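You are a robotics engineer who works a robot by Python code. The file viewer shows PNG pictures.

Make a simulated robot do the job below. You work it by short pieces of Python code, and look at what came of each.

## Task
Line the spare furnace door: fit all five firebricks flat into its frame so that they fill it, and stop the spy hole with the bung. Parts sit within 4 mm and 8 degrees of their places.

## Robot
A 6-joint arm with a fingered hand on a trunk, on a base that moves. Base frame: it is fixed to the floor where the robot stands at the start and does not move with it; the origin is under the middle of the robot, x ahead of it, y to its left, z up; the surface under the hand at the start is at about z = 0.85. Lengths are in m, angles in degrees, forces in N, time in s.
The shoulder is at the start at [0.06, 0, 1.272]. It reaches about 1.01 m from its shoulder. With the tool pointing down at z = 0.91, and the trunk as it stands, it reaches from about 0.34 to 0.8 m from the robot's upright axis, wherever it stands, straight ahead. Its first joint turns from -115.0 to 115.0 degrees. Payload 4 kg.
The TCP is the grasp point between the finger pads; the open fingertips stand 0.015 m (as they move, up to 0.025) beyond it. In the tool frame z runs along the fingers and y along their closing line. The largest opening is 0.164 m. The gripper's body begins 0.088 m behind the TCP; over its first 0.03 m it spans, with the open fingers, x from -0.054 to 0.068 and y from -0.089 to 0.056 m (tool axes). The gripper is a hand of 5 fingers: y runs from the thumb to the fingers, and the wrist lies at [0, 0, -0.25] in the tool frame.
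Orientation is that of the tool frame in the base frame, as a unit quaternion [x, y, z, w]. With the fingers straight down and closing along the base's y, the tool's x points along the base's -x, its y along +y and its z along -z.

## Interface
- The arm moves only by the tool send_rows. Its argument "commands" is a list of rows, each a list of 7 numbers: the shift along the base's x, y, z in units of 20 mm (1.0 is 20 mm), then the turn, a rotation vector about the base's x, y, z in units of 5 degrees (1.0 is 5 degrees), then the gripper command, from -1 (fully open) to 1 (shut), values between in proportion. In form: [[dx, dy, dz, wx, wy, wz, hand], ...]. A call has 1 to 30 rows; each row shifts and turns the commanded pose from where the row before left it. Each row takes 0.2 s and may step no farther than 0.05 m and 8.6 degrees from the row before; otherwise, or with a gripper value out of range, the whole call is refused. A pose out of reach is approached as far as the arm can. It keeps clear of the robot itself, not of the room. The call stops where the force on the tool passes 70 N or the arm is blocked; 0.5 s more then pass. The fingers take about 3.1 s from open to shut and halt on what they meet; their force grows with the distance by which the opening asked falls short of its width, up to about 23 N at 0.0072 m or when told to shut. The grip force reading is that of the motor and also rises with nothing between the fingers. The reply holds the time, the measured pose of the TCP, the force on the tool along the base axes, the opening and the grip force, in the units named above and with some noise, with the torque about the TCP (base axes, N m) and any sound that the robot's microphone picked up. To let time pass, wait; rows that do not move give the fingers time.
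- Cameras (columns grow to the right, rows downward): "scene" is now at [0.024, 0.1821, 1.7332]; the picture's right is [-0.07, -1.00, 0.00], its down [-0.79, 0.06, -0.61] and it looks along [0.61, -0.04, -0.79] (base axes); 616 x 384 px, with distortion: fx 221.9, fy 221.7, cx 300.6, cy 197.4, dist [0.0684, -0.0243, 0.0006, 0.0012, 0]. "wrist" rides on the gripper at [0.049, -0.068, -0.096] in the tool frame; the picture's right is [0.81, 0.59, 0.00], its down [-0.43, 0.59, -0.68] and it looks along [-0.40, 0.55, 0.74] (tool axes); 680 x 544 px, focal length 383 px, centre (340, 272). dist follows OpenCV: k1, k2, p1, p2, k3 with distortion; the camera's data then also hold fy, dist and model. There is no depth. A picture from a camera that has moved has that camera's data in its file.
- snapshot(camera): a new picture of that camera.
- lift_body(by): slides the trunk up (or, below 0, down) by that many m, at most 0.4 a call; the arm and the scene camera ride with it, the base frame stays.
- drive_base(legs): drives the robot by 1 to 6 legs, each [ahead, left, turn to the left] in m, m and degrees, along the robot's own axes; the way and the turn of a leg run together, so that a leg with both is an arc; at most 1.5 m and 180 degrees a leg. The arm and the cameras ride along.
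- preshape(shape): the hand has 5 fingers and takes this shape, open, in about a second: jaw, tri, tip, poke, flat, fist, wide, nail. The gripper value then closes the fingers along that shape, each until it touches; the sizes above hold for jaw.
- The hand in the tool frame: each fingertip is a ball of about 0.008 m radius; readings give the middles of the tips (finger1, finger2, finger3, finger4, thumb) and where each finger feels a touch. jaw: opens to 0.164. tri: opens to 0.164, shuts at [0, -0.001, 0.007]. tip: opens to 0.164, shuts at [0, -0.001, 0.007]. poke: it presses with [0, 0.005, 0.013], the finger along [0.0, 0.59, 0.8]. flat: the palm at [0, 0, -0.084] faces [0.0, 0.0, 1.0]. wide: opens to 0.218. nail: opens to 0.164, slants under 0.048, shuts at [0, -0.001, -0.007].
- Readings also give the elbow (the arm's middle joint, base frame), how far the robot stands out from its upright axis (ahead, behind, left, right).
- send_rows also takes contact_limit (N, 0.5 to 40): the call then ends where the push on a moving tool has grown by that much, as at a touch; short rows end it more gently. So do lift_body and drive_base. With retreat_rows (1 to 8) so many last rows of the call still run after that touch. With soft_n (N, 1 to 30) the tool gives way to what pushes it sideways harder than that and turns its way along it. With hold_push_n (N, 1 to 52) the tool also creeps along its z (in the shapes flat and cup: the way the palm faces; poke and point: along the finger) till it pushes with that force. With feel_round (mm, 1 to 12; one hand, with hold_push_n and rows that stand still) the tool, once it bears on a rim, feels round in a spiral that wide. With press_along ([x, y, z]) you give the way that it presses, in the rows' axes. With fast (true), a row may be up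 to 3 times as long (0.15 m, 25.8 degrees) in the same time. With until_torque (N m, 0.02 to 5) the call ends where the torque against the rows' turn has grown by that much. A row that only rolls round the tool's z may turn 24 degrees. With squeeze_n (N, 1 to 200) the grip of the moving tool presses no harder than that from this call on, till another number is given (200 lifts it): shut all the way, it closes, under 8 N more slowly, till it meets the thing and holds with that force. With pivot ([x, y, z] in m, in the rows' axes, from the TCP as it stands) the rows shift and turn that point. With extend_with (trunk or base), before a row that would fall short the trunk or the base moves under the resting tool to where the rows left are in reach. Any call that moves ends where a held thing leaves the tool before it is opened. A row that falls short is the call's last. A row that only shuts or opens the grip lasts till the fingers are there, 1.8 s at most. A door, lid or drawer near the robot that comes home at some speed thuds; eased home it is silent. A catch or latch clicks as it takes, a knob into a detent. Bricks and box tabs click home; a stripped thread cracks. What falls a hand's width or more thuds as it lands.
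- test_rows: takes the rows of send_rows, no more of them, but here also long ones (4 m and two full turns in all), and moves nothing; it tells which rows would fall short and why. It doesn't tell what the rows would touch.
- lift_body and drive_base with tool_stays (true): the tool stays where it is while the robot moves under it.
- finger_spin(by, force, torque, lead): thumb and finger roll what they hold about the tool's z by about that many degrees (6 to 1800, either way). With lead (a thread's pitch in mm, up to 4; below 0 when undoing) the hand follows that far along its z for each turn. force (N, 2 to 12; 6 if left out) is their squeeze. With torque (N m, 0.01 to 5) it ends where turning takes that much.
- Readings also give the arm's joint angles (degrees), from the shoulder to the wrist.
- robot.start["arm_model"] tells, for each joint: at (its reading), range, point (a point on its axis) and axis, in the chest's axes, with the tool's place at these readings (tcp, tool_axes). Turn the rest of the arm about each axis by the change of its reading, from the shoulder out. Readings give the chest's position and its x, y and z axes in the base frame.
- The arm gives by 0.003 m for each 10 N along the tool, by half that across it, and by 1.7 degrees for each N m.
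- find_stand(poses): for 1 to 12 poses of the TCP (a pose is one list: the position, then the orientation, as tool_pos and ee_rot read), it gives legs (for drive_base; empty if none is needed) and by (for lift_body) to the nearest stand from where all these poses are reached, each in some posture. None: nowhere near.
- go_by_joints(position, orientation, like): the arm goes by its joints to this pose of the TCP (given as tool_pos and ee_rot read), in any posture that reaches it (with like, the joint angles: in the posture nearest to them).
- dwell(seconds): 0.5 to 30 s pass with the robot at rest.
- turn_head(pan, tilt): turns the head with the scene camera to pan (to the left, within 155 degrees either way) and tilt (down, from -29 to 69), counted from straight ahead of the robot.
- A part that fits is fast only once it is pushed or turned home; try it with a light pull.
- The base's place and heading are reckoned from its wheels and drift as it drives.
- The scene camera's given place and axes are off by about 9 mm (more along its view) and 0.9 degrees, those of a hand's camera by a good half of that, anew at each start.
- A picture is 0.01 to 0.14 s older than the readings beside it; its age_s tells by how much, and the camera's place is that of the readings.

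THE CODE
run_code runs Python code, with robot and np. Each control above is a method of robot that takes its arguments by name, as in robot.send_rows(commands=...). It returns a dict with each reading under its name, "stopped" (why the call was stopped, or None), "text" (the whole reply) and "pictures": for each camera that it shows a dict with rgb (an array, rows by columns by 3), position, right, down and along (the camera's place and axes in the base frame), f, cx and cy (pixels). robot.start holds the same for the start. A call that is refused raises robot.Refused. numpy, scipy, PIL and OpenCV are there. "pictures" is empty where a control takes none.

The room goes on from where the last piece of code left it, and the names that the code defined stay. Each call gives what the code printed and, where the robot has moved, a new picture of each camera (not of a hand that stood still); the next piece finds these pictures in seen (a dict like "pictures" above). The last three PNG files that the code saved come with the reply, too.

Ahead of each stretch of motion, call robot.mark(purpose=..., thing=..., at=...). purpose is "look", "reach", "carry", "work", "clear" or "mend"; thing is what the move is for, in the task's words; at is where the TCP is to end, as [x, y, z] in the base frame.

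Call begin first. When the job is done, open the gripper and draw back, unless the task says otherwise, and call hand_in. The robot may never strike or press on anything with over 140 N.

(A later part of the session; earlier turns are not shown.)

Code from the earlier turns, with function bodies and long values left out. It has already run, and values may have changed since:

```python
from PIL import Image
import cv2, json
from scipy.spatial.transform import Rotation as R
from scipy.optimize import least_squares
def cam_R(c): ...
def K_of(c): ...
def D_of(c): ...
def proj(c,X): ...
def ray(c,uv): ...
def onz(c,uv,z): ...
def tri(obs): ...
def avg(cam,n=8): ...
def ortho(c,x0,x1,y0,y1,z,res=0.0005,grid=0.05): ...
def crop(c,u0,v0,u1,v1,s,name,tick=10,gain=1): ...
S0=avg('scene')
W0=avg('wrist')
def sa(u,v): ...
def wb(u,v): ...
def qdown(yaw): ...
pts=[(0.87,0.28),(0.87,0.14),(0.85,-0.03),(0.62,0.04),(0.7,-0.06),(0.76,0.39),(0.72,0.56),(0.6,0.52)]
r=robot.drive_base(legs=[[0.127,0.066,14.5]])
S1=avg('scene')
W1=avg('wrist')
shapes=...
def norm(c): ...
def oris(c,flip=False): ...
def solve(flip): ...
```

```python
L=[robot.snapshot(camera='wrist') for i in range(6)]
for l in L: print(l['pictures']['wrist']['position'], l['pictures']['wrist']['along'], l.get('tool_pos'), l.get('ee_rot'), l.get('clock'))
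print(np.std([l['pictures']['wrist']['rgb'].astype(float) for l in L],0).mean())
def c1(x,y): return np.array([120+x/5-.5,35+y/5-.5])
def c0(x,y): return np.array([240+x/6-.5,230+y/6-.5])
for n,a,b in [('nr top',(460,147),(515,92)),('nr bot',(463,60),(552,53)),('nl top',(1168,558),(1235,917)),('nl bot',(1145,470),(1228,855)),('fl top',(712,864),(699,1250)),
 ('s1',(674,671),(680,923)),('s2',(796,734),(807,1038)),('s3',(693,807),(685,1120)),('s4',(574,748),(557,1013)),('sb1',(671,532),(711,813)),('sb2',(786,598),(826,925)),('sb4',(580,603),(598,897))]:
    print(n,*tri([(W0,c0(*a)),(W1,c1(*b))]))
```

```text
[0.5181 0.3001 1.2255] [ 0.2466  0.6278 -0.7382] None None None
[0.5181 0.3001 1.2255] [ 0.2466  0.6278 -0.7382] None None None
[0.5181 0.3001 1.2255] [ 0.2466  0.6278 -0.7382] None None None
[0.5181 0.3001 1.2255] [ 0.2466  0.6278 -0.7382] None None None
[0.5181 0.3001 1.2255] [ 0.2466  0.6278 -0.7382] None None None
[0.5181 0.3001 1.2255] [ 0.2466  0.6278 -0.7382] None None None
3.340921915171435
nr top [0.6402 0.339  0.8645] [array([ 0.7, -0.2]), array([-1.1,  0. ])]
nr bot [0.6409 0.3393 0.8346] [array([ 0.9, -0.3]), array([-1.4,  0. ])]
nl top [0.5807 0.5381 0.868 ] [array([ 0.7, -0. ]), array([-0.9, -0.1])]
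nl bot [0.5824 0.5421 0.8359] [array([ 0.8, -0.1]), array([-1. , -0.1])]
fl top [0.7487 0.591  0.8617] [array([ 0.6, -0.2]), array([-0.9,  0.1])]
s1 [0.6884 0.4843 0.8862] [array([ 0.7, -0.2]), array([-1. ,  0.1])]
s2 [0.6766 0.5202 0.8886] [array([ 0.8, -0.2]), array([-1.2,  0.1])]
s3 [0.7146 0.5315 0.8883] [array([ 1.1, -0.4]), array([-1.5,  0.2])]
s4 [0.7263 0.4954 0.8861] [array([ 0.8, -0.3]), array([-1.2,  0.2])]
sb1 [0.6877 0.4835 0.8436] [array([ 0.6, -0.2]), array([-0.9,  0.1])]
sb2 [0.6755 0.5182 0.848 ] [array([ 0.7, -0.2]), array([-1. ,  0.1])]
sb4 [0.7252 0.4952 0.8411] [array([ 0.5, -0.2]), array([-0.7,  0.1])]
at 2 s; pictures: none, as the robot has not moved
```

```python
from scipy.ndimage import map_coordinates, gaussian_filter1d
def rot2(a): a=np.radians(a); return np.array([[np.cos(a),-np.sin(a)],[np.sin(a),np.cos(a)]])
def Rz(a): return R.from_euler('z',a,degrees=True).as_matrix()
# cell coords: local x = toward far (row 0 is +x), local y = left (col 0 is +y)
CELLS={'I':[(0,0),(1,0),(2,0),(3,0)],'T':[(0,1),(0,2),(0,3),(1,2)],'Z':[(0,4),(1,4),(1,3),(2,3)],'U':[(2,2),(3,2),(3,3),(3,4),(2,4)],'D':[(2,1),(3,1)]}
def outline(cells):
    E={}
    for i,j in cells:
        c=[(-i+.5,-j+.5),(-i-.5,-j+.5),(-i-.5,-j-.5),(-i+.5,-j-.5)]  # ccw
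        for k in range(4):
            a,b=c[k],c[(k+1)%4]
            if (b,a) in E: del E[(b,a)]
            else: E[(a,b)]=1
    nx={a:b for a,b in E}; p=[min(nx)]
    while nx[p[-1]]!=p[0]: p.append(nx[p[-1]])
    p=np.array(p); out=[];nn=[]
    for k in range(len(p)):
        d0=p[k]-p[k-1]; d1=p[(k+1)%len(p)]-p[k]
        if abs(d0[0]*d1[1]-d0[1]*d1[0])>.5: out.append(p[k]); nn.append(np.array([-d0[1],d0[0]])+np.array([-d1[1],d1[0]]))
    cen=-np.mean(cells,0)
    return np.array(out)-cen,np.array(nn),cen-np.array([-1.5,-2])
OUT={k:outline(v) for k,v in CELLS.items()}
def poly(n,p): o,nn,_=OUT[n]; return o*p['pitch']+nn*p['gap']
def rect(a,b,cx=0,cy=0): return np.array([[a,b],[-a,b],[-a,-b],[a,-b]])/2+[cx,cy]
def prism_edges(P2,z0,z1,top=True,bot=True,vert=True):
    E=[];n=len(P2)
    for k in range(n):
        a,b=P2[k],P2[(k+1)%n]
        if top:E.append([[*a,z1],[*b,z1]])
        if bot:E.append([[*a,z0],[*b,z0]])
        if vert:E.append([[*a,z0],[*a,z1]])
    return E
def pose_of(o,p):
    Rm=Rz(p[o+'.yaw'])
    if o+'.rx' in p: Rm=R.from_rotvec([p[o+'.rx'],p[o+'.ry'],0],degrees=True).as_matrix()@Rm
    z=p[o+'.z'] if o+'.z' in p else p['ztray']
    return Rm,np.array([p[o+'.x'],p[o+'.y'],z])
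def local_model(o,p):
    # returns edges (n,2,3), boxes [(lo,hi)]   local z=0 at the floor of the frame / underside of brick
    if o=='F':
        a,b,t,h,fl=p['Fa'],p['Fb'],p['Ft'],p['Fh'],p['Ffl']; s=p['Ss']; sx,sy=p['Sx'],p['Sy']
        E=prism_edges(rect(a,b),0,h,vert=False)+prism_edges(rect(a+2*t,b+2*t),-fl,h)+prism_edges(rect(s,s,sx,sy),0,p['Sh'])
        for k in range(16):
            E.append([[sx+p['Sr']*np.cos(q),sy+p['Sr']*np.sin(q),p['Sh']] for q in (k*np.pi/8,(k+1)*np.pi/8)])
        B=[([-a/2-t,-b/2-t,-fl],[a/2+t,b/2+t,0]),([-a/2-t,-b/2-t,0],[-a/2,b/2+t,h]),([a/2,-b/2-t,0],[a/2+t,b/2+t,h]),([-a/2-t,-b/2-t,0],[a/2+t,-b/2,h]),([-a/2-t,b/2,0],[a/2+t,b/2+t,h]),([sx-s/2,sy-s/2,0],[sx+s/2,sy+s/2,p['Sh']])]
        return np.array(E),B
    n=o[0]; E=prism_edges(poly(n,p),0,p['H']); B=[]; cs=CELLS[n]; cen=np.mean(cs,0); w=p['pitch']/2-p['gap']
    for c in cs:
        for d in cs:
            if d>c and abs(c[0]-d[0])+abs(c[1]-d[1])==1:
                q=-(np.array([c,d])-cen)*p['pitch']; B.append(([*(q.min(0)-w),0],[*(q.max(0)+w),p['H']]))
    return np.array(E),B
def world_edges(o,p):
    Rm,t=pose_of(o,p); return local_model(o,p)[0]@Rm.T+t
def cam_true(v,p):
    c=dict(v['cam']); m=v['mount']; Rc=cam_R(c); pos=np.array(c['position'],float)
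    pos=pos+Rc.T@np.array([p[m+'tx'],p[m+'ty'],p[m+'tz']])
    Rc=R.from_rotvec([p[m+'rx'],p[m+'ry'],p[m+'rz']],degrees=True).as_matrix()@Rc
    c['f']=c['f']*p.get(m+'fs',1.0)
    if 'fy' in c: c['fy']=c['fy']*p.get(m+'fs',1.0)
    n=v['name']
    if n+'.tx' in p:
        pos=pos+[p[n+'.tx'],p[n+'.ty'],p[n+'.tz']]; Rc=Rc@R.from_rotvec([p[n+'.rx'],p[n+'.ry'],p[n+'.rz']],degrees=True).as_matrix().T
    if v.get('pre'):
        Q=Rz(p['o.yaw']); pos=Q@pos+[p['o.x'],p['o.y'],0]; Rc=Rc@Q.T
    c['position']=pos; c['right'],c['down'],c['along']=Rc; return c
def visible(X,c,objs,p):
    ok=np.ones(len(X),bool)
    for o in objs:
        Rm,t=pose_of(o,p); x=(X-t)@Rm; e=(c['position']-t)@Rm; d=e-x; d[np.abs(d)<1e-9]=1e-9
        for lo,hi in local_model(o,p)[1]:
            lo=np.array(lo)+1e-4; hi=np.array(hi)-1e-4
            t0=(lo-x)/d; t1=(hi-x)/d; tn=np.minimum(t0,t1).max(1); tf=np.maximum(t0,t1).min(1)
            ok&=~((tn<tf)&(tf>0)&(tn<1))
    return ok
def samples(v,p,step=4):
    c=cam_true(v,p); out=[]; H,W=c['rgb'].shape[:2]
    for o in v['objs']:
        E=world_edges(o,p); ei=[];tt=[]
        for k,e in enumerate(E):
            if ((e-c['position'])@c['along']).min()<0.02: continue
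            u=proj(c,e); Ln=min(np.linalg.norm(u[1]-u[0]),900); n=max(1,int(Ln/step)); m=min(.5,2.5/max(Ln,1e-6))
            ts=np.linspace(m,1-m,n) if n>1 else [.5]
            ei+=[k]*len(ts); tt+=list(ts)
        if not ei: continue
        ei=np.array(ei);tt=np.array(tt); X=E[ei,0]+(E[ei,1]-E[ei,0])*tt[:,None]
        u=proj(c,X); u2=proj(c,X+(E[ei,1]-E[ei,0])*1e-3); d=u2-u; d/=np.linalg.norm(d,axis=1)[:,None]+1e-12
        ok=visible(X,c,v['objs']+v.get('occ',[]),p)&(u[:,0]>3)&(u[:,0]<W-4)&(u[:,1]>3)&(u[:,1]<H-4)
        if v.get('mask') is not None:
            ok&=~v['mask'][np.clip(u[:,1].round().astype(int),0,H-1),np.clip(u[:,0].round().astype(int),0,W-1)]
        if ok.any(): out.append((o,ei[ok],tt[ok],u[ok],d[ok]))
    return out
def measure(v,p,rng=3.,thr=3.0):
    if 'f32' not in v: v['f32']=v['cam']['rgb'].astype(np.float32)
    im=v['f32']; res=[]; s=np.arange(-rng-2,rng+2.01,.25)
    for o,ei,tt,u,d in samples(v,p,v.get('step',4)):
        n=np.c_[-d[:,1],d[:,0]]; prof=[]
        for a in (-1.5,0,1.5):
            q=u[:,None,:]+n[:,None,:]*s[None,:,None]+d[:,None,:]*a
            prof.append(np.stack([map_coordinates(im[...,k],[q[...,1],q[...,0]],order=1,mode='nearest') for k in range(3)],-1))
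        G=[gaussian_filter1d(x,2.4,axis=1,order=1)*4 for x in prof]
        g=np.linalg.norm(np.mean(G,0),axis=2)/1.73
        pk=(g[:,1:-1]>=g[:,:-2])&(g[:,1:-1]>g[:,2:])&(np.abs(s[1:-1])<=rng)&(g[:,1:-1]>thr)
        sc=np.where(pk,np.sqrt(g[:,1:-1])*np.exp(-.5*(s[1:-1]/(rng*.7))**2),0); k=sc.argmax(1)+1; ar=np.arange(len(u)); ok=sc.max(1)>0
        dif=np.linalg.norm(G[0][ar,k]-G[2][ar,k],axis=1)/1.73; ok&=dif<0.6*g[ar,k]+1
        den=g[ar,k-1]-2*g[ar,k]+g[ar,k+1]; off=s[k]+.25*.5*(g[ar,k-1]-g[ar,k+1])/np.where(np.abs(den)<1e-9,-1,den)
        w=np.clip(g[ar,k]/10,0.3,1)
        if ok.any(): res.append((o,ei[ok],tt[ok],(u+n*off[:,None])[ok],n[ok],w[ok]))
    return res
def resid(v,p,cache=None):
    c=cam_true(v,p); out=[]
    for o,ei,tt,m,n,w in v['meas']:
        E=world_edges(o,p); X=E[ei,0]+(E[ei,1]-E[ei,0])*tt[:,None]
        out.append(((proj(c,X)-m)*n).sum(1)*w)
    return np.concatenate(out) if out else np.zeros(0)
PRI={}
def depends(v,k):
    if '.' in k:
        o=k.split('.')[0]; return o in v['objs'] or o==v['name'] or (o=='o' and v.get('pre'))
    if k[:2] in('w_','s_'): return v['mount']==k[:2]
    return True
def fit(views,free,p,rngs=(4,2,1.5),sig=1.0,verbose=True,its=3):
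    eps=np.array([1e-3 if (k.endswith('yaw') or k[-2:] in('rx','ry','rz')) else 1e-6 for k in free])
    for rng in rngs:
        for v in views: v['meas']=measure(v,p,rng)
        for it in range(its):
            A=np.zeros((len(free),)*2); b=np.zeros(len(free))
            for v in views:
                r0=resid(v,p); idx=[i for i,k in enumerate(free) if depends(v,k)]
                if len(r0)==0 or not idx: continue
                J=np.stack([(resid(v,{**p,free[i]:p[free[i]]+eps[i]})-r0)/eps[i] for i in idx],1)
                w=1/(1+(r0/(0.25*rng))**2)/sig**2*v.get('w',1)
                A[np.ix_(idx,idx)]+=J.T@(J*w[:,None]); b[idx]+=J.T@(r0*w)
            for i,k in enumerate(free):
                m,s=PRI.get(k,(p[k],eps[i]*2e4)); A[i,i]+=1/s**2; b[i]+=(p[k]-m)/s**2
            d=-np.linalg.solve(A,b)
            for i,k in enumerate(free): p[k]+=d[i]
    sd=np.sqrt(np.diag(np.linalg.inv(A)))
    if verbose:
        print('  '.join('%s=%.4f(%.4f)'%(k,p[k],s) for k,s in zip(free,sd) if verbose==2 or not any(k.startswith(v['name']+'.') for v in views)))
        print('; '.join('%s n=%d med=%.2f'%(v['name'],len(resid(v,p)),np.median(np.abs(resid(v,p))) if len(resid(v,p)) else -1) for v in views))
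    return p
def show(v,p,name,box=None,s=2,gain=1.3):
    c=cam_true(v,p); H,W=c['rgb'].shape[:2]; u0,v0,u1,v1=box or (0,0,W,H)
    im=cv2.resize(c['rgb'][v0:v1,u0:u1],None,fx=s,fy=s,interpolation=cv2.INTER_CUBIC); im=np.clip(im*float(gain),0,255).astype(np.uint8)
    for o,ei,tt,u,d in samples(v,p,v.get('step',4)):
        for q in u: cv2.circle(im,(int(((q[0]-u0+.5)*s-.5)*16),int(((q[1]-v0+.5)*s-.5)*16)),20,(255,0,0),-1,cv2.LINE_AA,4)
    Image.fromarray(im).save(name)
p={'pitch':.04,'gap':.001,'H':.044,'ztray':.845,'Fa':.164,'Fb':.204,'Ft':.003,'Fh':.022,'Ffl':.008,'Ss':.038,'Sx':.02,'Sy':.04,'Sh':.044,'Sr':.011,'F.x':.6945,'F.y':.465,'F.z':.843,'F.yaw':16.8,'o.x':0,'o.y':0,'o.yaw':0}
for m,st,sr in (('w_',.004,.5),('s_',.008,.9)):
    for a in 'xyz': p[m+'t'+a]=0.;p[m+'r'+a]=0.;PRI[m+'t'+a]=(0,st);PRI[m+'r'+a]=(0,sr)
PRI.update({'o.x':(0,.003),'o.y':(0,.003),'o.yaw':(0,.3)})
V={}
def addview(name,cam,objs,mount='w_',jit=True,**kw):
    V[name]=dict(name=name,cam=cam,objs=objs,mount=mount,**kw)
    if jit:
        for a in 'xyz': p[name+'.t'+a]=0.;p[name+'.r'+a]=0.;PRI[name+'.t'+a]=(0,.0004);PRI[name+'.r'+a]=(0,.08)
    return V[name]
def jit(*names): return [n+'.'+a+b for n in names for a in 'tr' for b in 'xyz']
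def mnt(m): return [m+a+b for a in 'tr' for b in 'xyz']
addview('W0',W0,['F'],pre=True,step=3); addview('W1',W1,['F'],step=3)
m=np.zeros((544,680),np.uint8); cv2.fillPoly(m,[np.array([(0,0),(160,0),(152,80),(139,90),(137,140),(152,175),(149,195),(138,205),(185,415),(0,470)])],1); V['W1']['mask']=m>0;V['W0']['mask']=m>0
show(V['W0'],p,'a.png',(240,230,450,385),5); show(V['W1'],p,'b.png',(120,35,380,295),4)
```

```text
at 2 s; pictures: a.png, b.png
```

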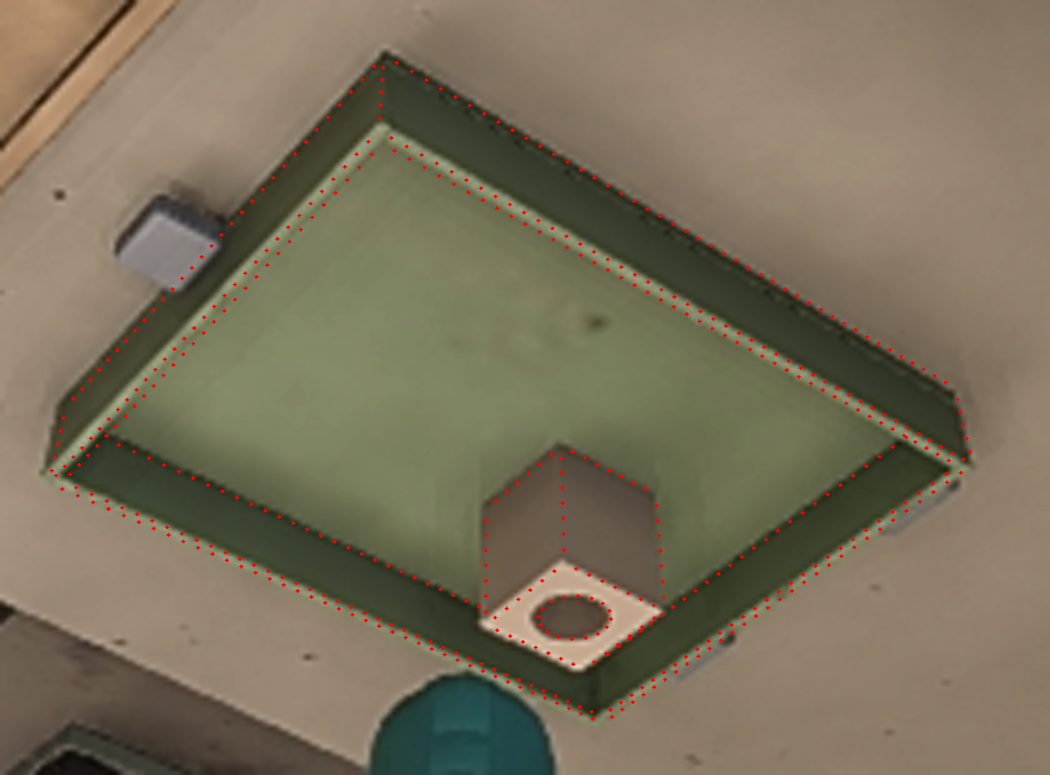

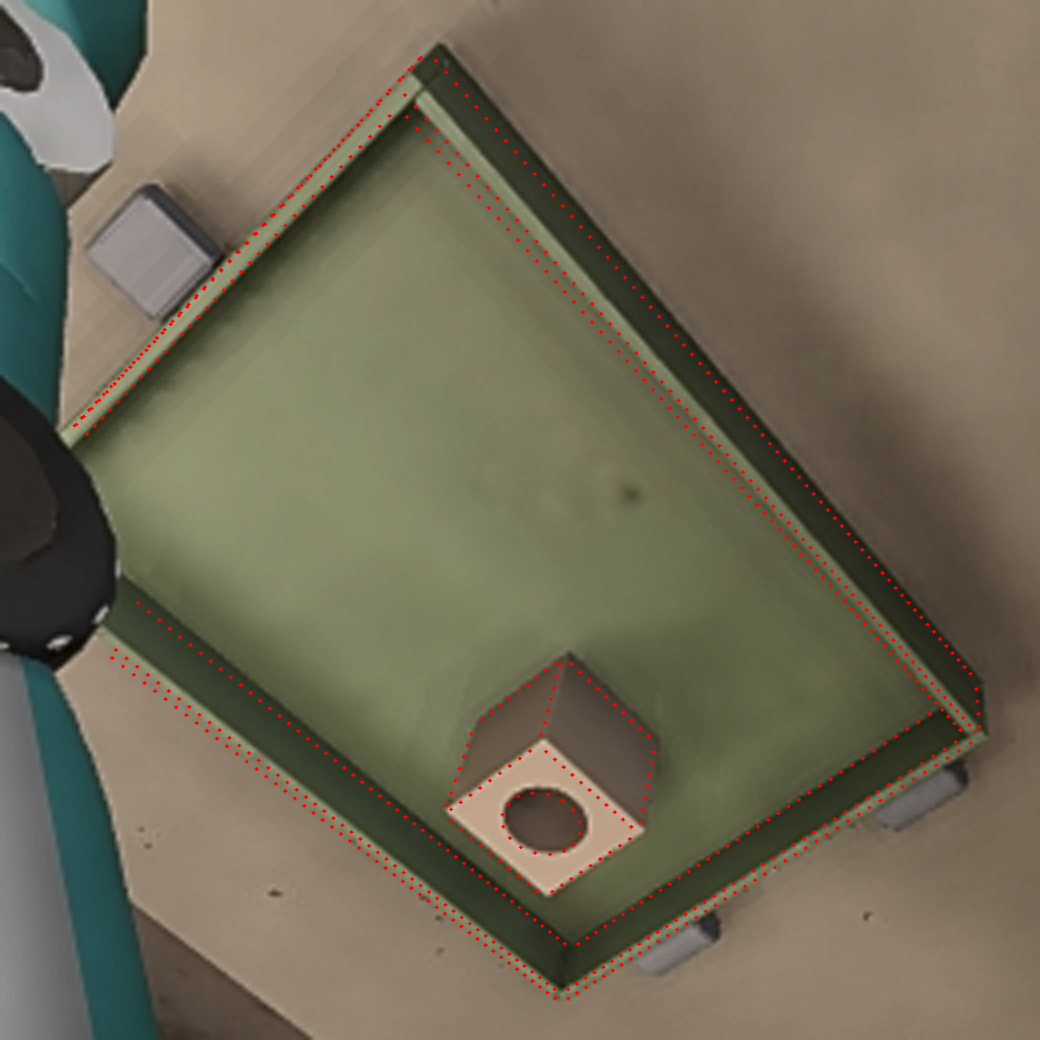

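```python
def Fpt(n,p):
    a,b,t,h,fl,s=p['Fa'],p['Fb'],p['Ft'],p['Fh'],p['Ffl'],p['Ss']
    k,sx,sy=n
    if k=='top': x=[sx*(a/2+t),sy*(b/2+t),h]
    if k=='bot': x=[sx*(a/2+t),sy*(b/2+t),-fl]
    if k=='flo': x=[sx*a/2,sy*b/2,0]
    if k=='st': x=[p['Sx']+sx*s/2,p['Sy']+sy*s/2,p['Sh']]
    if k=='sb': x=[p['Sx']+sx*s/2,p['Sy']+sy*s/2,0]
    Rm,t=pose_of('F',p); return Rm@x+t
obs=[('W0',('top',-1,-1),c0(460,147)),('W0',('bot',-1,-1),c0(463,60)),('W0',('top',1,-1),c0(50,570)),('W0',('bot',1,-1),c0(70,484)),('W0',('top',-1,1),c0(1168,558)),('W0',('bot',-1,1),c0(1145,470)),('W0',('top',1,1),c0(712,864)),
('W1',('top',-1,-1),c1(515,92)),('W1',('bot',-1,-1),c1(552,53)),('W1',('top',-1,1),c1(1235,917)),('W1',('bot',-1,1),c1(1228,855)),('W1',('top',1,1),c1(699,1250)),('W1',('flo',1,1),c1(710,1183))]
for n,a,b in [(('st',-1,-1),(674,671),(680,923)),(('st',-1,1),(796,734),(807,1038)),(('st',1,1),(693,807),(685,1120)),(('st',1,-1),(574,748),(557,1013)),(('sb',-1,-1),(671,532),(711,813)),(('sb',-1,1),(786,598),(826,925)),(('sb',1,-1),(580,603),(598,897))]:
    obs+=[('W0',n,c0(*a)),('W1',n,c1(*b))]
fr=['F.x','F.y','F.z','F.yaw','Fa','Fb','Fh','Ffl','Ss','Sx','Sy','Sh','o.x','o.y','o.yaw']+mnt('w_')
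def f(x):
    q={**p,**dict(zip(fr,x))}
    return np.r_[np.concatenate([proj(cam_true(V[v],q),Fpt(n,q))[0]-uv for v,n,uv in obs])/.4,[(q[k]-PRI[k][0])/PRI[k][1] for k in fr if k in PRI]]
s=least_squares(f,[p[k] for k in fr],x_scale='jac'); p.update(zip(fr,s.x)); print({k:round(p[k],4) for k in fr}, np.abs(s.fun).max())
fit([V['W0'],V['W1']],fr+['Ft','Sr']+jit('W0','W1'),p,rngs=(1.2,1,1))
show(V['W0'],p,'a.png',(240,230,450,385),5); show(V['W1'],p,'b.png',(120,35,380,295),4)
```

```text
{'F.x': np.float64(0.6939), 'F.y': np.float64(0.4634), 'F.z': np.float64(0.844), 'F.yaw': np.float64(16.2234), 'Fa': np.float64(0.1657), 'Fb': np.float64(0.204), 'Fh': np.float64(0.0209), 'Ffl': np.float64(0.007), 'Ss': np.float64(0.0387), 'Sx': np.float64(0.0191), 'Sy': np.float64(0.04), 'Sh': np.float64(0.0444), 'o.x': np.float64(-0.0007), 'o.y': np.float64(0.0004), 'o.yaw': np.float64(0.0888), 'w_tx': np.float64(0.0), 'w_ty': np.float64(-0.0003), 'w_tz': np.float64(-0.0003), 'w_rx': np.float64(0.0102), 'w_ry': np.float64(0.1658), 'w_rz': np.float64(0.257)} 2.5753829291278407
F.x=0.6937(0.0055)  F.y=0.4623(0.0048)  F.z=0.8388(0.0069)  F.yaw=16.3007(0.4508)  Fa=0.1649(0.0026)  Fb=0.2047(0.0032)  Fh=0.0236(0.0004)  Ffl=0.0056(0.0004)  Ss=0.0394(0.0007)  Sx=0.0203(0.0005)  Sy=0.0408(0.0007)  Sh=0.0454(0.0009)  o.x=-0.0010(0.0021)  o.y=0.0004(0.0027)  o.yaw=0.0264(0.1371)  w_tx=-0.0001(0.0039)  w_ty=-0.0003(0.0039)  w_tz=-0.0003(0.0039)  w_rx=-0.2987(0.1388)  w_ry=0.1401(0.3261)  w_rz=0.2722(0.3542)  Ft=0.0034(0.0001)  Sr=0.0116(0.0003)
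W0 n=415 med=0.07; W1 n=663 med=0.07
at 2 s; pictures: a.png, b.png
```

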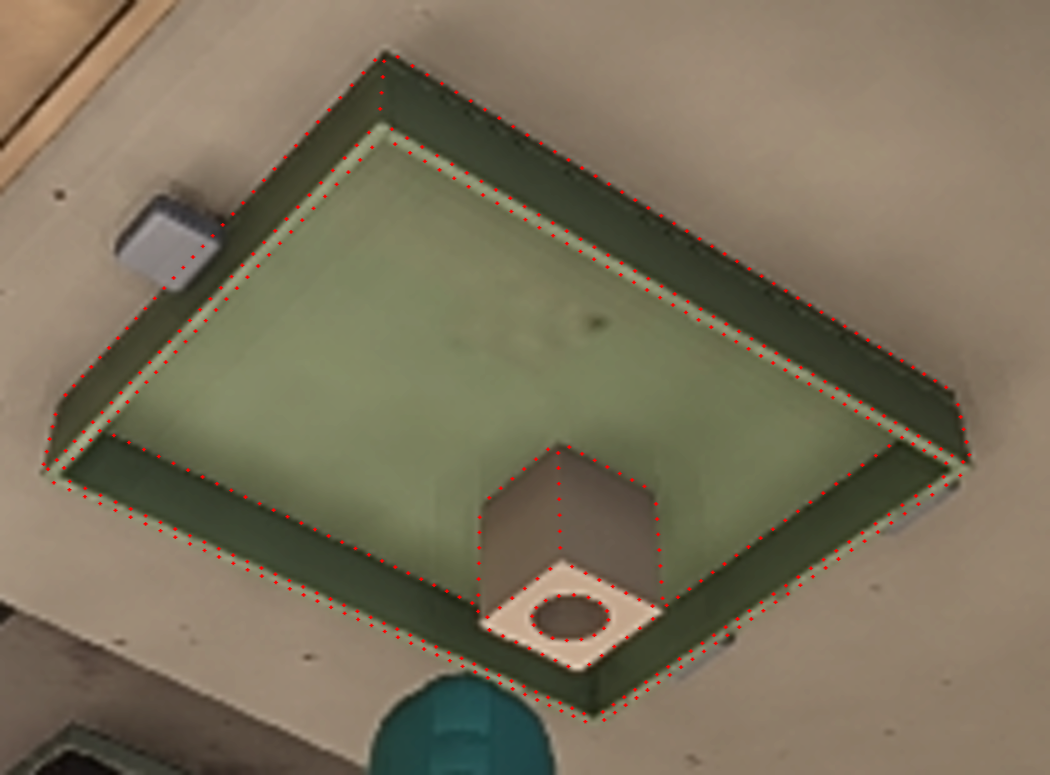

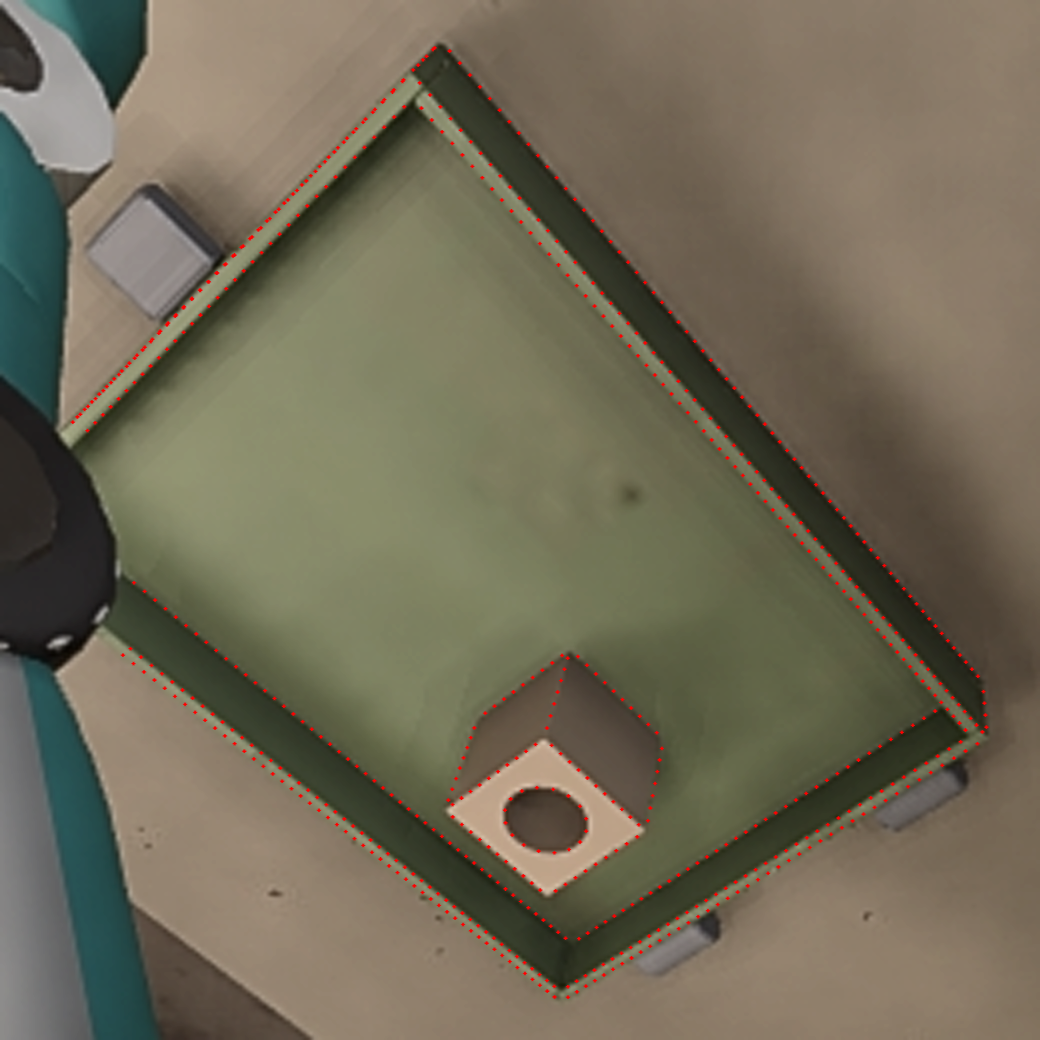

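```python
p['ztray']=0.840; p['H']=0.045
addview('S0',S0,['F','U','I','T'],mount='s_',pre=True,step=2); addview('S1',S1,['F','U','I','Z','D'],mount='s_',step=2)
V['W0']['objs']=['F','U']
def pm(shape,polys):
    m=np.zeros(shape,np.uint8); cv2.fillPoly(m,[np.array(q,np.int32) for q in polys],1); return m>0
V['S0']['mask']=pm((384,616),[[(268,170),(275,150),(305,150),(324,185),(321,200),(314,201),(301,188),(306,225),(297,225),(289,192),(280,193),(273,219),(264,219)]])
V['S1']['mask']=pm((384,616),[[(265,175),(275,150),(305,150),(322,185),(322,201),(314,201),(301,188),(306,225),(297,225),(289,192),(280,193),(273,219),(264,219)],[(383,200),(370,170),(420,170),(420,300),(383,300)]])
for n in 'UITZD': print(n, poly(n,p).round(3).tolist())
# scene mount from the frame first
for n in ('S0','S1'): V[n]['keep']=V[n]['objs']; V[n]['objs']=['F']
pts=[('S0',('top',-1,-1),sa(492,494)),('S0',('top',1,-1),sa(429,316)),('S0',('top',1,1),sa(137,394)),('S0',('top',-1,1),sa(172,592)),('S1',('top',1,1),sa(502,386)),('S1',('top',1,-1),sa(790,361)),('S1',('top',-1,1),sa(497,590)),('S1',('top',-1,-1),sa(824,562))]
fr=mnt('s_')
def f(x):
    q={**p,**dict(zip(fr,x))}
    return np.r_[np.concatenate([proj(cam_true(V[v],q),Fpt(n,q))[0]-uv for v,n,uv in pts])/.4,[(q[k]-PRI[k][0])/PRI[k][1] for k in fr if k in PRI]]
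s=least_squares(f,[p[k] for k in fr],x_scale='jac'); p.update(zip(fr,s.x)); print({k:round(float(p[k]),4) for k in fr}, s.fun.round(1))
for n in ('S0','S1'): V[n]['objs']=V[n]['keep']
def initpose(o,v,corr,z=None):
    c=cam_true(V[v],p); X=onz(c,[uv for _,uv in corr],z or p['ztray']+p['H'])[:,:2]; Q=np.array([q for q,_ in corr])
    A=(X-X.mean(0)).T@(Q-Q.mean(0)); a=np.degrees(np.arctan2(A[1,0]-A[0,1],A[0,0]+A[1,1])); t=X.mean(0)-rot2(a)@Q.mean(0)
    p[o+'.x'],p[o+'.y'],p[o+'.yaw']=t[0],t[1],a; print(o,t,a,np.abs(Q@rot2(a).T+t-X).max())
def sb(x,y): return np.array([305+x/16-.5,160+y/16-.5])
initpose('U','W0',[((-.035,.059),wb(375,477)),((-.035,-.059),wb(576,429)),((.043,-.059),wb(517,289))])
initpose('I','S0',[((.079,.019),sb(80,545)),((-.079,.019),sb(450,893)),((-.079,-.019),sb(548,820))])
initpose('T','S0',[((.029,.059),sb(255,115)),((.029,-.059),sb(622,108)),((-.049,.019),sb(402,295)),((-.049,-.019),sb(530,290))])
initpose('D','S1',[((.039,.019),sa(1040,315)),((.039,-.019),sa(1020,352)),((-.039,.019),sa(938,279))])
initpose('Z','S1',[((.059,-.039),sa(1130,238)),((.059,-.001),sa(1213,303)),((-.059,.039),sa(1095,328))]) if 0 else None
print(onz(cam_true(V['S1'],p),[sa(1130,238),sa(1213,303),sa(1218,365),sa(1175,397),sa(1095,328),sa(1091,264)],.885))
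```

```text
U [[-0.035, -0.059], [0.043, -0.059], [0.043, -0.021], [0.003, -0.021], [0.003, 0.021], [0.043, 0.021], [0.043, 0.059], [-0.035, 0.059]]
I [[-0.079, -0.019], [0.079, -0.019], [0.079, 0.019], [-0.079, 0.019]]
T [[-0.049, -0.019], [-0.009, -0.019], [-0.009, -0.059], [0.029, -0.059], [0.029, 0.059], [-0.009, 0.059], [-0.009, 0.019], [-0.049, 0.019]]
Z [[-0.059, 0.001], [-0.019, 0.001], [-0.019, -0.039], [0.059, -0.039], [0.059, -0.001], [0.019, -0.001], [0.019, 0.039], [-0.059, 0.039]]
D [[-0.039, -0.019], [0.039, -0.019], [0.039, 0.019], [-0.039, 0.019]]
{'s_tx': -0.0041, 's_ty': -0.0028, 's_tz': 0.0003, 's_rx': -0.4242, 's_ry': -0.0397, 's_rz': -0.5989} [-0.3 -0.4  1.5 -0.4  0.3  0.5 -0.6 -0.6 -1.3  0.3  0.5 -0.1  0.6  1.  -0.7 -0.5 -0.5 -0.4  0.  -0.5 -0.  -0.7]
U [0.6614 0.2089] -110.47851597305389 0.001459366870791845
I [0.6454 0.0302] 34.182849561301175 0.002455098392428412
T [ 0.8481 -0.046 ] -3.2868571911406894 0.0030066650698244296
D [0.8524 0.2556] -106.76331966816794 0.0008790274587784919
[[0.9474 0.1514 0.885 ]
 [0.8917 0.0904 0.885 ]
 [0.8335 0.0867 0.885 ]
 [0.7997 0.1155 0.885 ]
 [0.8537 0.1726 0.885 ]
 [0.9159 0.1786 0.885 ]]
at 2 s; pictures: none, as the robot has not moved
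```

```python
initpose('Z','S1',[((.059,-.039),sa(1130,238)),((-.019,-.039),sa(1213,303)),((-.059,.039),sa(1175,397)),((.019,.039),sa(1095,328))])
def xyw(*o): return [a+b for a in o for b in ('.x','.y','.yaw')]
FR=['F.x','F.y','F.z','F.yaw','Fa','Fb','Fh','Ffl','Ss','Sx','Sy','Sh','Ft','Sr']
for n in('S0','S1'): V[n]['w']=0.3
fit([V[n] for n in ('W0','W1','S0','S1')],FR+['o.x','o.y','o.yaw','pitch','gap','H','ztray']+xyw(*'UITZD')+mnt('w_')+mnt('s_')+jit('W0','W1','S0','S1'),p,rngs=(1.5,1.2,1))
show(V['W0'],p,'a.png',(130,110,310,260),6,1); show(V['S0'],p,'b.png',(200,150,360,240),8,1); show(V['S1'],p,'c.png',(250,165,390,250),9,1)
```

```text
Z [0.8731 0.1325] 48.08763932163577 0.005843487388037194
F.x=0.6945(0.0045)  F.y=0.4636(0.0042)  F.z=0.8357(0.0057)  F.yaw=16.4082(0.4000)  Fa=0.1663(0.0018)  Fb=0.2065(0.0021)  Fh=0.0238(0.0004)  Ffl=0.0057(0.0004)  Ss=0.0397(0.0006)  Sx=0.0205(0.0005)  Sy=0.0411(0.0005)  Sh=0.0458(0.0007)  Ft=0.0034(0.0001)  Sr=0.0117(0.0003)  o.x=-0.0013(0.0019)  o.y=-0.0012(0.0022)  o.yaw=0.0002(0.1279)  pitch=0.0411(0.0007)  gap=0.0010(0.0001)  H=0.0435(0.0010)  ztray=0.8403(0.0073)  U.x=0.6627(0.0047)  U.y=0.2074(0.0039)  U.yaw=-109.7762(0.4268)  I.x=0.6417(0.0057)  I.y=0.0316(0.0047)  I.yaw=33.3134(1.7135)  T.x=0.8427(0.0076)  T.y=-0.0448(0.0059)  T.yaw=-5.3857(4.1059)  Z.x=0.8688(0.0071)  Z.y=0.1366(0.0056)  Z.yaw=47.1919(3.8552)  D.x=0.8464(0.0069)  D.y=0.2598(0.0065)  D.yaw=-108.5609(9.1601)  w_tx=-0.0002(0.0034)  w_ty=-0.0005(0.0035)  w_tz=-0.0010(0.0036)  w_rx=-0.3067(0.1333)  w_ry=0.0278(0.2933)  w_rz=0.3407(0.3125)  s_tx=-0.0014(0.0069)  s_ty=-0.0018(0.0067)  s_tz=0.0035(0.0065)  s_rx=-0.2899(0.3845)  s_ry=0.2606(0.3952)  s_rz=-0.6453(0.3972)
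W0 n=631 med=0.07; W1 n=664 med=0.07; S0 n=339 med=0.19; S1 n=305 med=0.18
at 2 s; pictures: a.png, b.png, c.png
```

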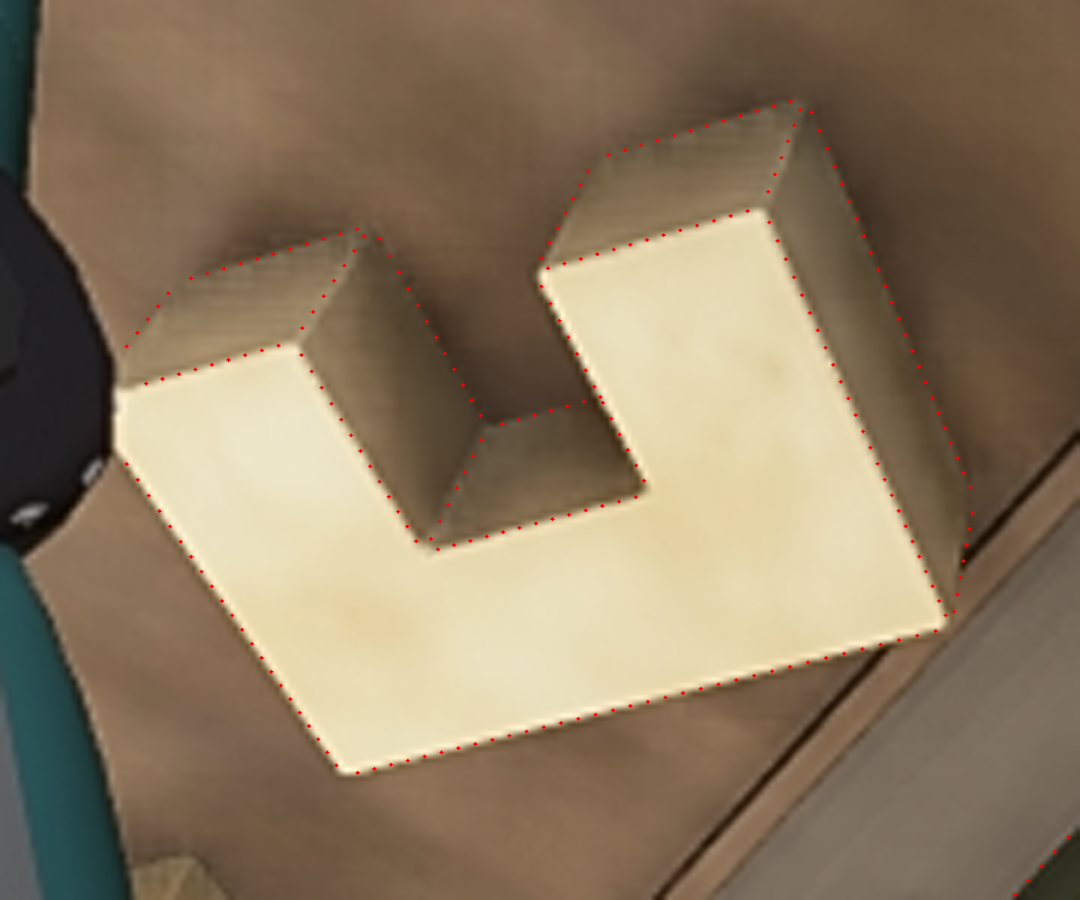

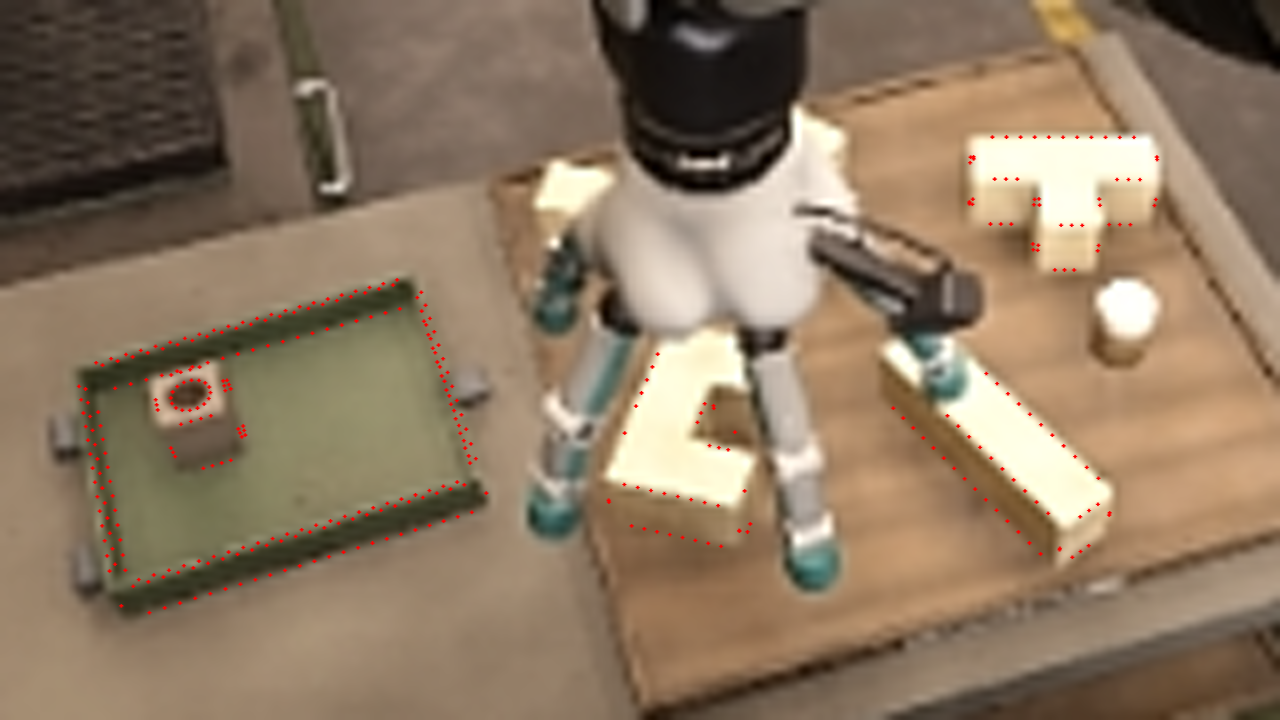

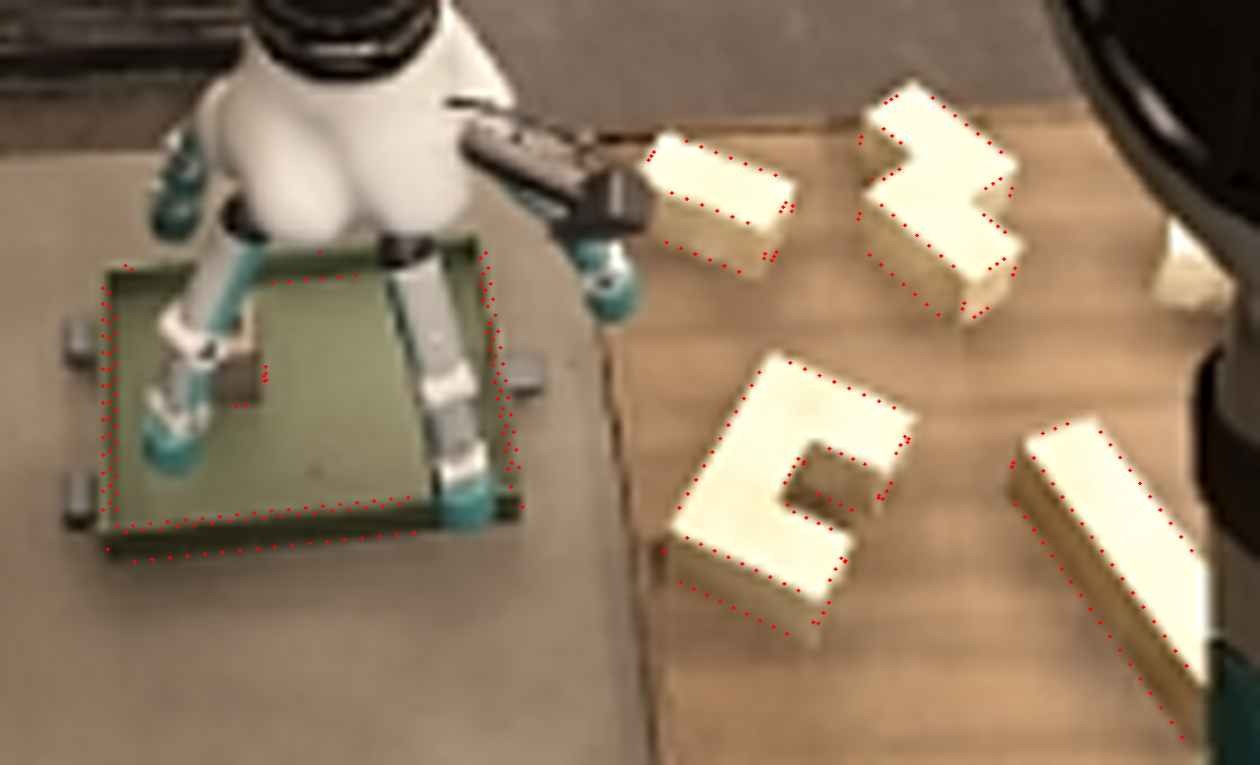

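```python
state=r
def Rdown(psi): return Rz(psi)@np.diag([-1.,1,-1])
def cur(): return np.array(state['tool_pos'],float), R.from_quat(state['ee_rot']).as_matrix()
def psi_of(Rm): return np.degrees(np.arctan2(-Rm[0,1],Rm[1,1]))
def g_of(w): return float(np.clip(1-2*w/0.164,-1,1))
def rows_between(poses,gs):
    out=[]
    for (a,Ra),(b,Rb),g in zip(poses[:-1],poses[1:],gs):
        out.append([*((b-a)/0.02),*(R.from_matrix(Rb@Ra.T).as_rotvec(degrees=True)/5),g])
    return [[float(x) for x in q] for q in out]
def target(n,p,d=(0,0)):
    Rm,t=pose_of('F',p); c=OUT[n][2]*p['pitch']+d; return Rm,t+Rm@[c[0],c[1],0]
# grips: TCP xy in the brick's frame, and hand yaw relative to the brick
GR={'I':((-0.020,0.0028),0),'Z':((0.0045,-0.0155),135),'T':((-0.005,0),-90),'U':((0.009,0),-90),'D':((0,0.0028),0)}
def grip_pose(n,Rm,t,dz):
    (gx,gy),a=GR[n]; return t+Rm@[gx,gy,p['H']+dz], psi_of(Rm@Rdown(a))
for n in 'IZTUD':
    for nm,(Rm,t) in (('pick',pose_of(n,p)),('place',target(n,p))):
        X,ps=grip_pose(n,Rm,t,0.0); az=np.degrees(np.arctan2(X[1]-.097,X[0]-.177))
        if ps-az>82: ps-=360
        x0,R0=cur(); p0=psi_of(R0)
        poses=[(x0,R0)]+[(x0+(X+[0,0,.12]-x0)*k/4,Rdown(p0+(ps-p0)*k/4)) for k in range(1,5)]+[(X,Rdown(ps))]
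        tr=robot.test_rows(commands=rows_between(poses,[-1]*5))
        print(n,nm,X,round(ps),'j7',round(-90-ps+az),tr['text'][:300].replace('\n',' | '))
```

```text
I pick [0.6234 0.0229 0.8838] 33 j7 -133 every row is in reach | fingertips at the last pose, as now bent (base frame): [[0.566, -0.049, 0.877], [0.537, 0.053, 0.877], [0.626, 0.111, 0.878], [0.708, 0.044, 0.878], [0.671, -0.054, 0.877]]
I place [0.6513 0.5395 0.8792] 16 j7 -63 every row is in reach | fingertips at the last pose, as now bent (base frame): [[0.576, 0.486, 0.873], [0.578, 0.592, 0.873], [0.68, 0.622, 0.873], [0.739, 0.534, 0.873], [0.675, 0.451, 0.873]]
Z pick [0.8832 0.1293 0.8838] -178 j7 90 every row is in reach | fingertips at the last pose, as now bent (base frame): [[0.965, 0.158, 0.877], [0.937, 0.056, 0.877], [0.831, 0.052, 0.878], [0.795, 0.152, 0.878], [0.878, 0.217, 0.877]]
Z place [0.7403 0.3967 0.8792] -209 j7 147 every row is in reach | fingertips at the last pose, as now bent (base frame): [[0.827, 0.378, 0.873], [0.75, 0.305, 0.873], [0.657, 0.356, 0.873], [0.677, 0.46, 0.873], [0.782, 0.473, 0.873]]
T pick [ 0.8377 -0.0443  0.8838] -95 j7 -7 every row is in reach | fingertips at the last pose, as now bent (base frame): [[0.816, 0.041, 0.877], [0.914, -0.001, 0.877], [0.904, -0.106, 0.878], [0.8, -0.128, 0.878], [0.747, -0.038, 0.877]]
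T place [0.739  0.4767 0.8792] -74 j7 18 every row is in reach | fingertips at the last pose, as now bent (base frame): [[0.687, 0.548, 0.873], [0.793, 0.546, 0.873], [0.822, 0.444, 0.873], [0.735, 0.385, 0.873], [0.651, 0.449, 0.873]]
U pick [0.6596 0.1989 0.8838] -200 j7 122 every row is in reach | fingertips at the last pose, as now bent (base frame): [[0.747, 0.194, 0.877], [0.683, 0.11, 0.877], [0.583, 0.146, 0.878], [0.587, 0.252, 0.878], [0.688, 0.282, 0.877]]
U place [0.6714 0.414  0.8792] -74 j7 16 every row is in reach | fingertips at the last pose, as now bent (base frame): [[0.619, 0.485, 0.873], [0.725, 0.483, 0.873], [0.755, 0.381, 0.873], [0.667, 0.322, 0.873], [0.584, 0.386, 0.873]]
D pick [0.8491 0.2589 0.8838] -109 j7 32 every row is in reach | fingertips at the last pose, as now bent (base frame): [[0.848, 0.346, 0.877], [0.934, 0.284, 0.877], [0.9, 0.183, 0.878], [0.794, 0.185, 0.878], [0.762, 0.285, 0.877]]
D place [0.6427 0.4941 0.8792] 16 j7 -66 every row is in reach | fingertips at the last pose, as now bent (base frame): [[0.567, 0.441, 0.873], [0.57, 0.547, 0.873], [0.671, 0.577, 0.873], [0.731, 0.489, 0.873], [0.666, 0.406, 0.873]]
at 2 s; pictures: scene, wrist
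```

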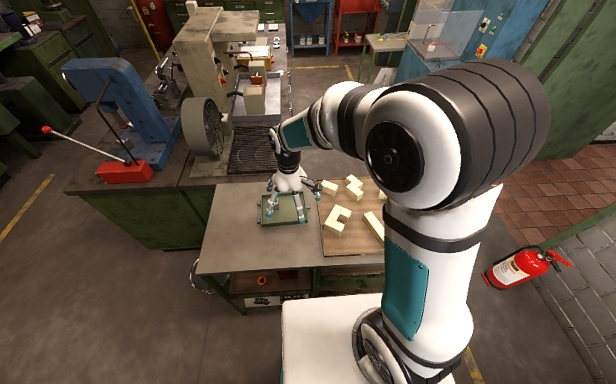

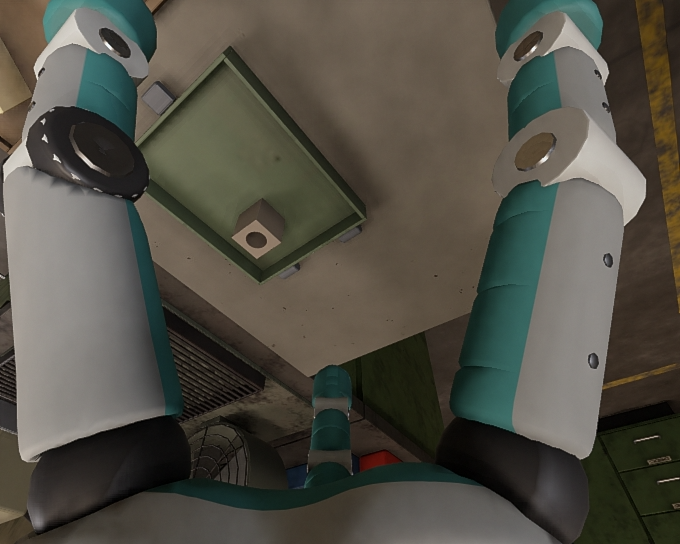

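```python
from scipy.spatial.transform import Slerp
GR['Z']=((-0.0045,0.0155),-45)
gnow=-1.0; LOG=[]
def brief(r):
    keys=['stopped','clock','tool_pos','ft_force','ft_torque','grip_width','grasp_force']
    Rm=R.from_quat(r['ee_rot']).as_matrix()
    print(' '.join('%s=%s'%(k,r.get(k)) for k in keys),'psi=%.2f'%psi_of(Rm),'tilt',np.degrees(Rm[:2,2]).round(2))
    skip=('clock','tool_pos','ee_rot','ft_force:','ft_torque:','grip_width','grasp_force','shape','elbow','trunk travel','robot x','stands out','chest','head pan')
    for l in r['text'].split('\n'):
        if not l.startswith(skip): print('   ',l)
def send(rows,**kw):
    global state,gnow
    r=robot.send_rows(commands=rows,**kw); state=r; gnow=rows[-1][6]; LOG.append({k:v for k,v in r.items() if k!='pictures'}); brief(r); return r
def path(way,R1=None,g=None,vmax=0.04,wmax=7.5,rot_span=(0,1),g_span=(0,1),n=None,dpsi=None,rad=0.04):
    x0,R0=cur(); pts=np.array([x0]+[np.array(w,float) for w in way])
    # round the corners
    dense=[pts[0]]
    for k in range(1,len(pts)-1):
        a,b,c=pts[k-1],pts[k],pts[k+1]; ra=min(rad,np.linalg.norm(a-b)*.5); rc=min(rad,np.linalg.norm(c-b)*.5)
        A=b+(a-b)/np.linalg.norm(a-b)*ra; C=b+(c-b)/np.linalg.norm(c-b)*rc
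        for t in np.linspace(0,1,12): dense.append((1-t)**2*A+2*t*(1-t)*b+t*t*C)
    dense.append(pts[-1]); dense=np.array(dense); s=np.r_[0,np.cumsum(np.linalg.norm(np.diff(dense,axis=0),axis=1)+1e-9)]
    if R1 is None: R1=R0
    if dpsi is None: dpsi=(psi_of(R1)-psi_of(R0)+180)%360-180
    rest=R.from_matrix(Rz(-dpsi)@R1@R0.T).as_rotvec()
    g=gnow if g is None else g
    for N in ([n] if n else range(1,31)):
        t=np.arange(N+1)/N; vv=np.minimum(1,np.minimum(np.arange(N)+.6,N-np.arange(N)-.4)/2.2); e=np.r_[0,np.cumsum(vv)]/vv.sum()
        X=np.stack([np.interp(e*s[-1],s,dense[:,k]) for k in range(3)],1)
        er=np.clip((e-rot_span[0])/(rot_span[1]-rot_span[0]),0,1); eg=np.clip((t-g_span[0])/(g_span[1]-g_span[0]),0,1)
        poses=[(X[k],Rz(dpsi*er[k])@R.from_rotvec(rest*er[k]).as_matrix()@R0) for k in range(N+1)]
        rows=rows_between(poses,gnow+(g-gnow)*eg[1:]); A=np.array(rows)
        if np.linalg.norm(A[:,:3],axis=1).max()*.02<=vmax and np.linalg.norm(A[:,3:6],axis=1).max()*5<=wmax: break
    return rows
X,ps=grip_pose('I',*pose_of('I',p),0.0)
robot.mark(purpose="reach", thing="long firebrick", at=[float(v) for v in X])
state=robot.preshape(shape='tri'); brief(state)
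r=send(path([X+[0,0,0.085]],Rdown(ps),g=g_of(0.085),g_span=(0,.7)))
W2=avg('wrist'); S2=avg('scene')
addview('W2',W2,['I','U']); show(V['W2'],p,'a.png',s=2,gain=1)
```

```text
stopped=None clock=2.8 tool_pos=[0.5456, 0.3758, 1.1279] ft_force=[0.0, 0.4, 0.0] ft_torque=[-0.02, 0.01, -0.03] grip_width=0.164 grasp_force=0.1 psi=14.36 tilt [-0.1  -0.13]
    fingertips: [[0.1124, -0.0361, -0.0099], [0.0523, 0.0726, 0.0072], [-0.0535, 0.0725, 0.0068], [-0.1115, -0.035, -0.0095], [-0.0008, -0.0898, 0.007]]
    joint angles: [-22.6, 14.2, 0.0, 115.0, 0.0, 50.9, -67.4]
stopped=None clock=6.3 tool_pos=[0.6227, 0.0221, 0.97] ft_force=[0.0, 0.5, -0.5] ft_torque=[0.0, 0.01, 0.0] grip_width=0.0851 grasp_force=0.0 psi=33.24 tilt [-0.36  0.01]
    fingertips: [[0.1103, -0.0356, -0.0077], [0.0296, 0.04, 0.0068], [-0.0303, 0.0406, 0.008], [-0.1098, -0.0361, -0.0082], [0.0001, -0.0505, 0.0059]]
    joint angles: [23.9, 31.4, 0.0, 118.8, 0.1, 30.1, -132.9]
    joints allow a turn about the tool's z of: [300.0, -40.0]
at 6 s; pictures: scene, wrist, a.png
```

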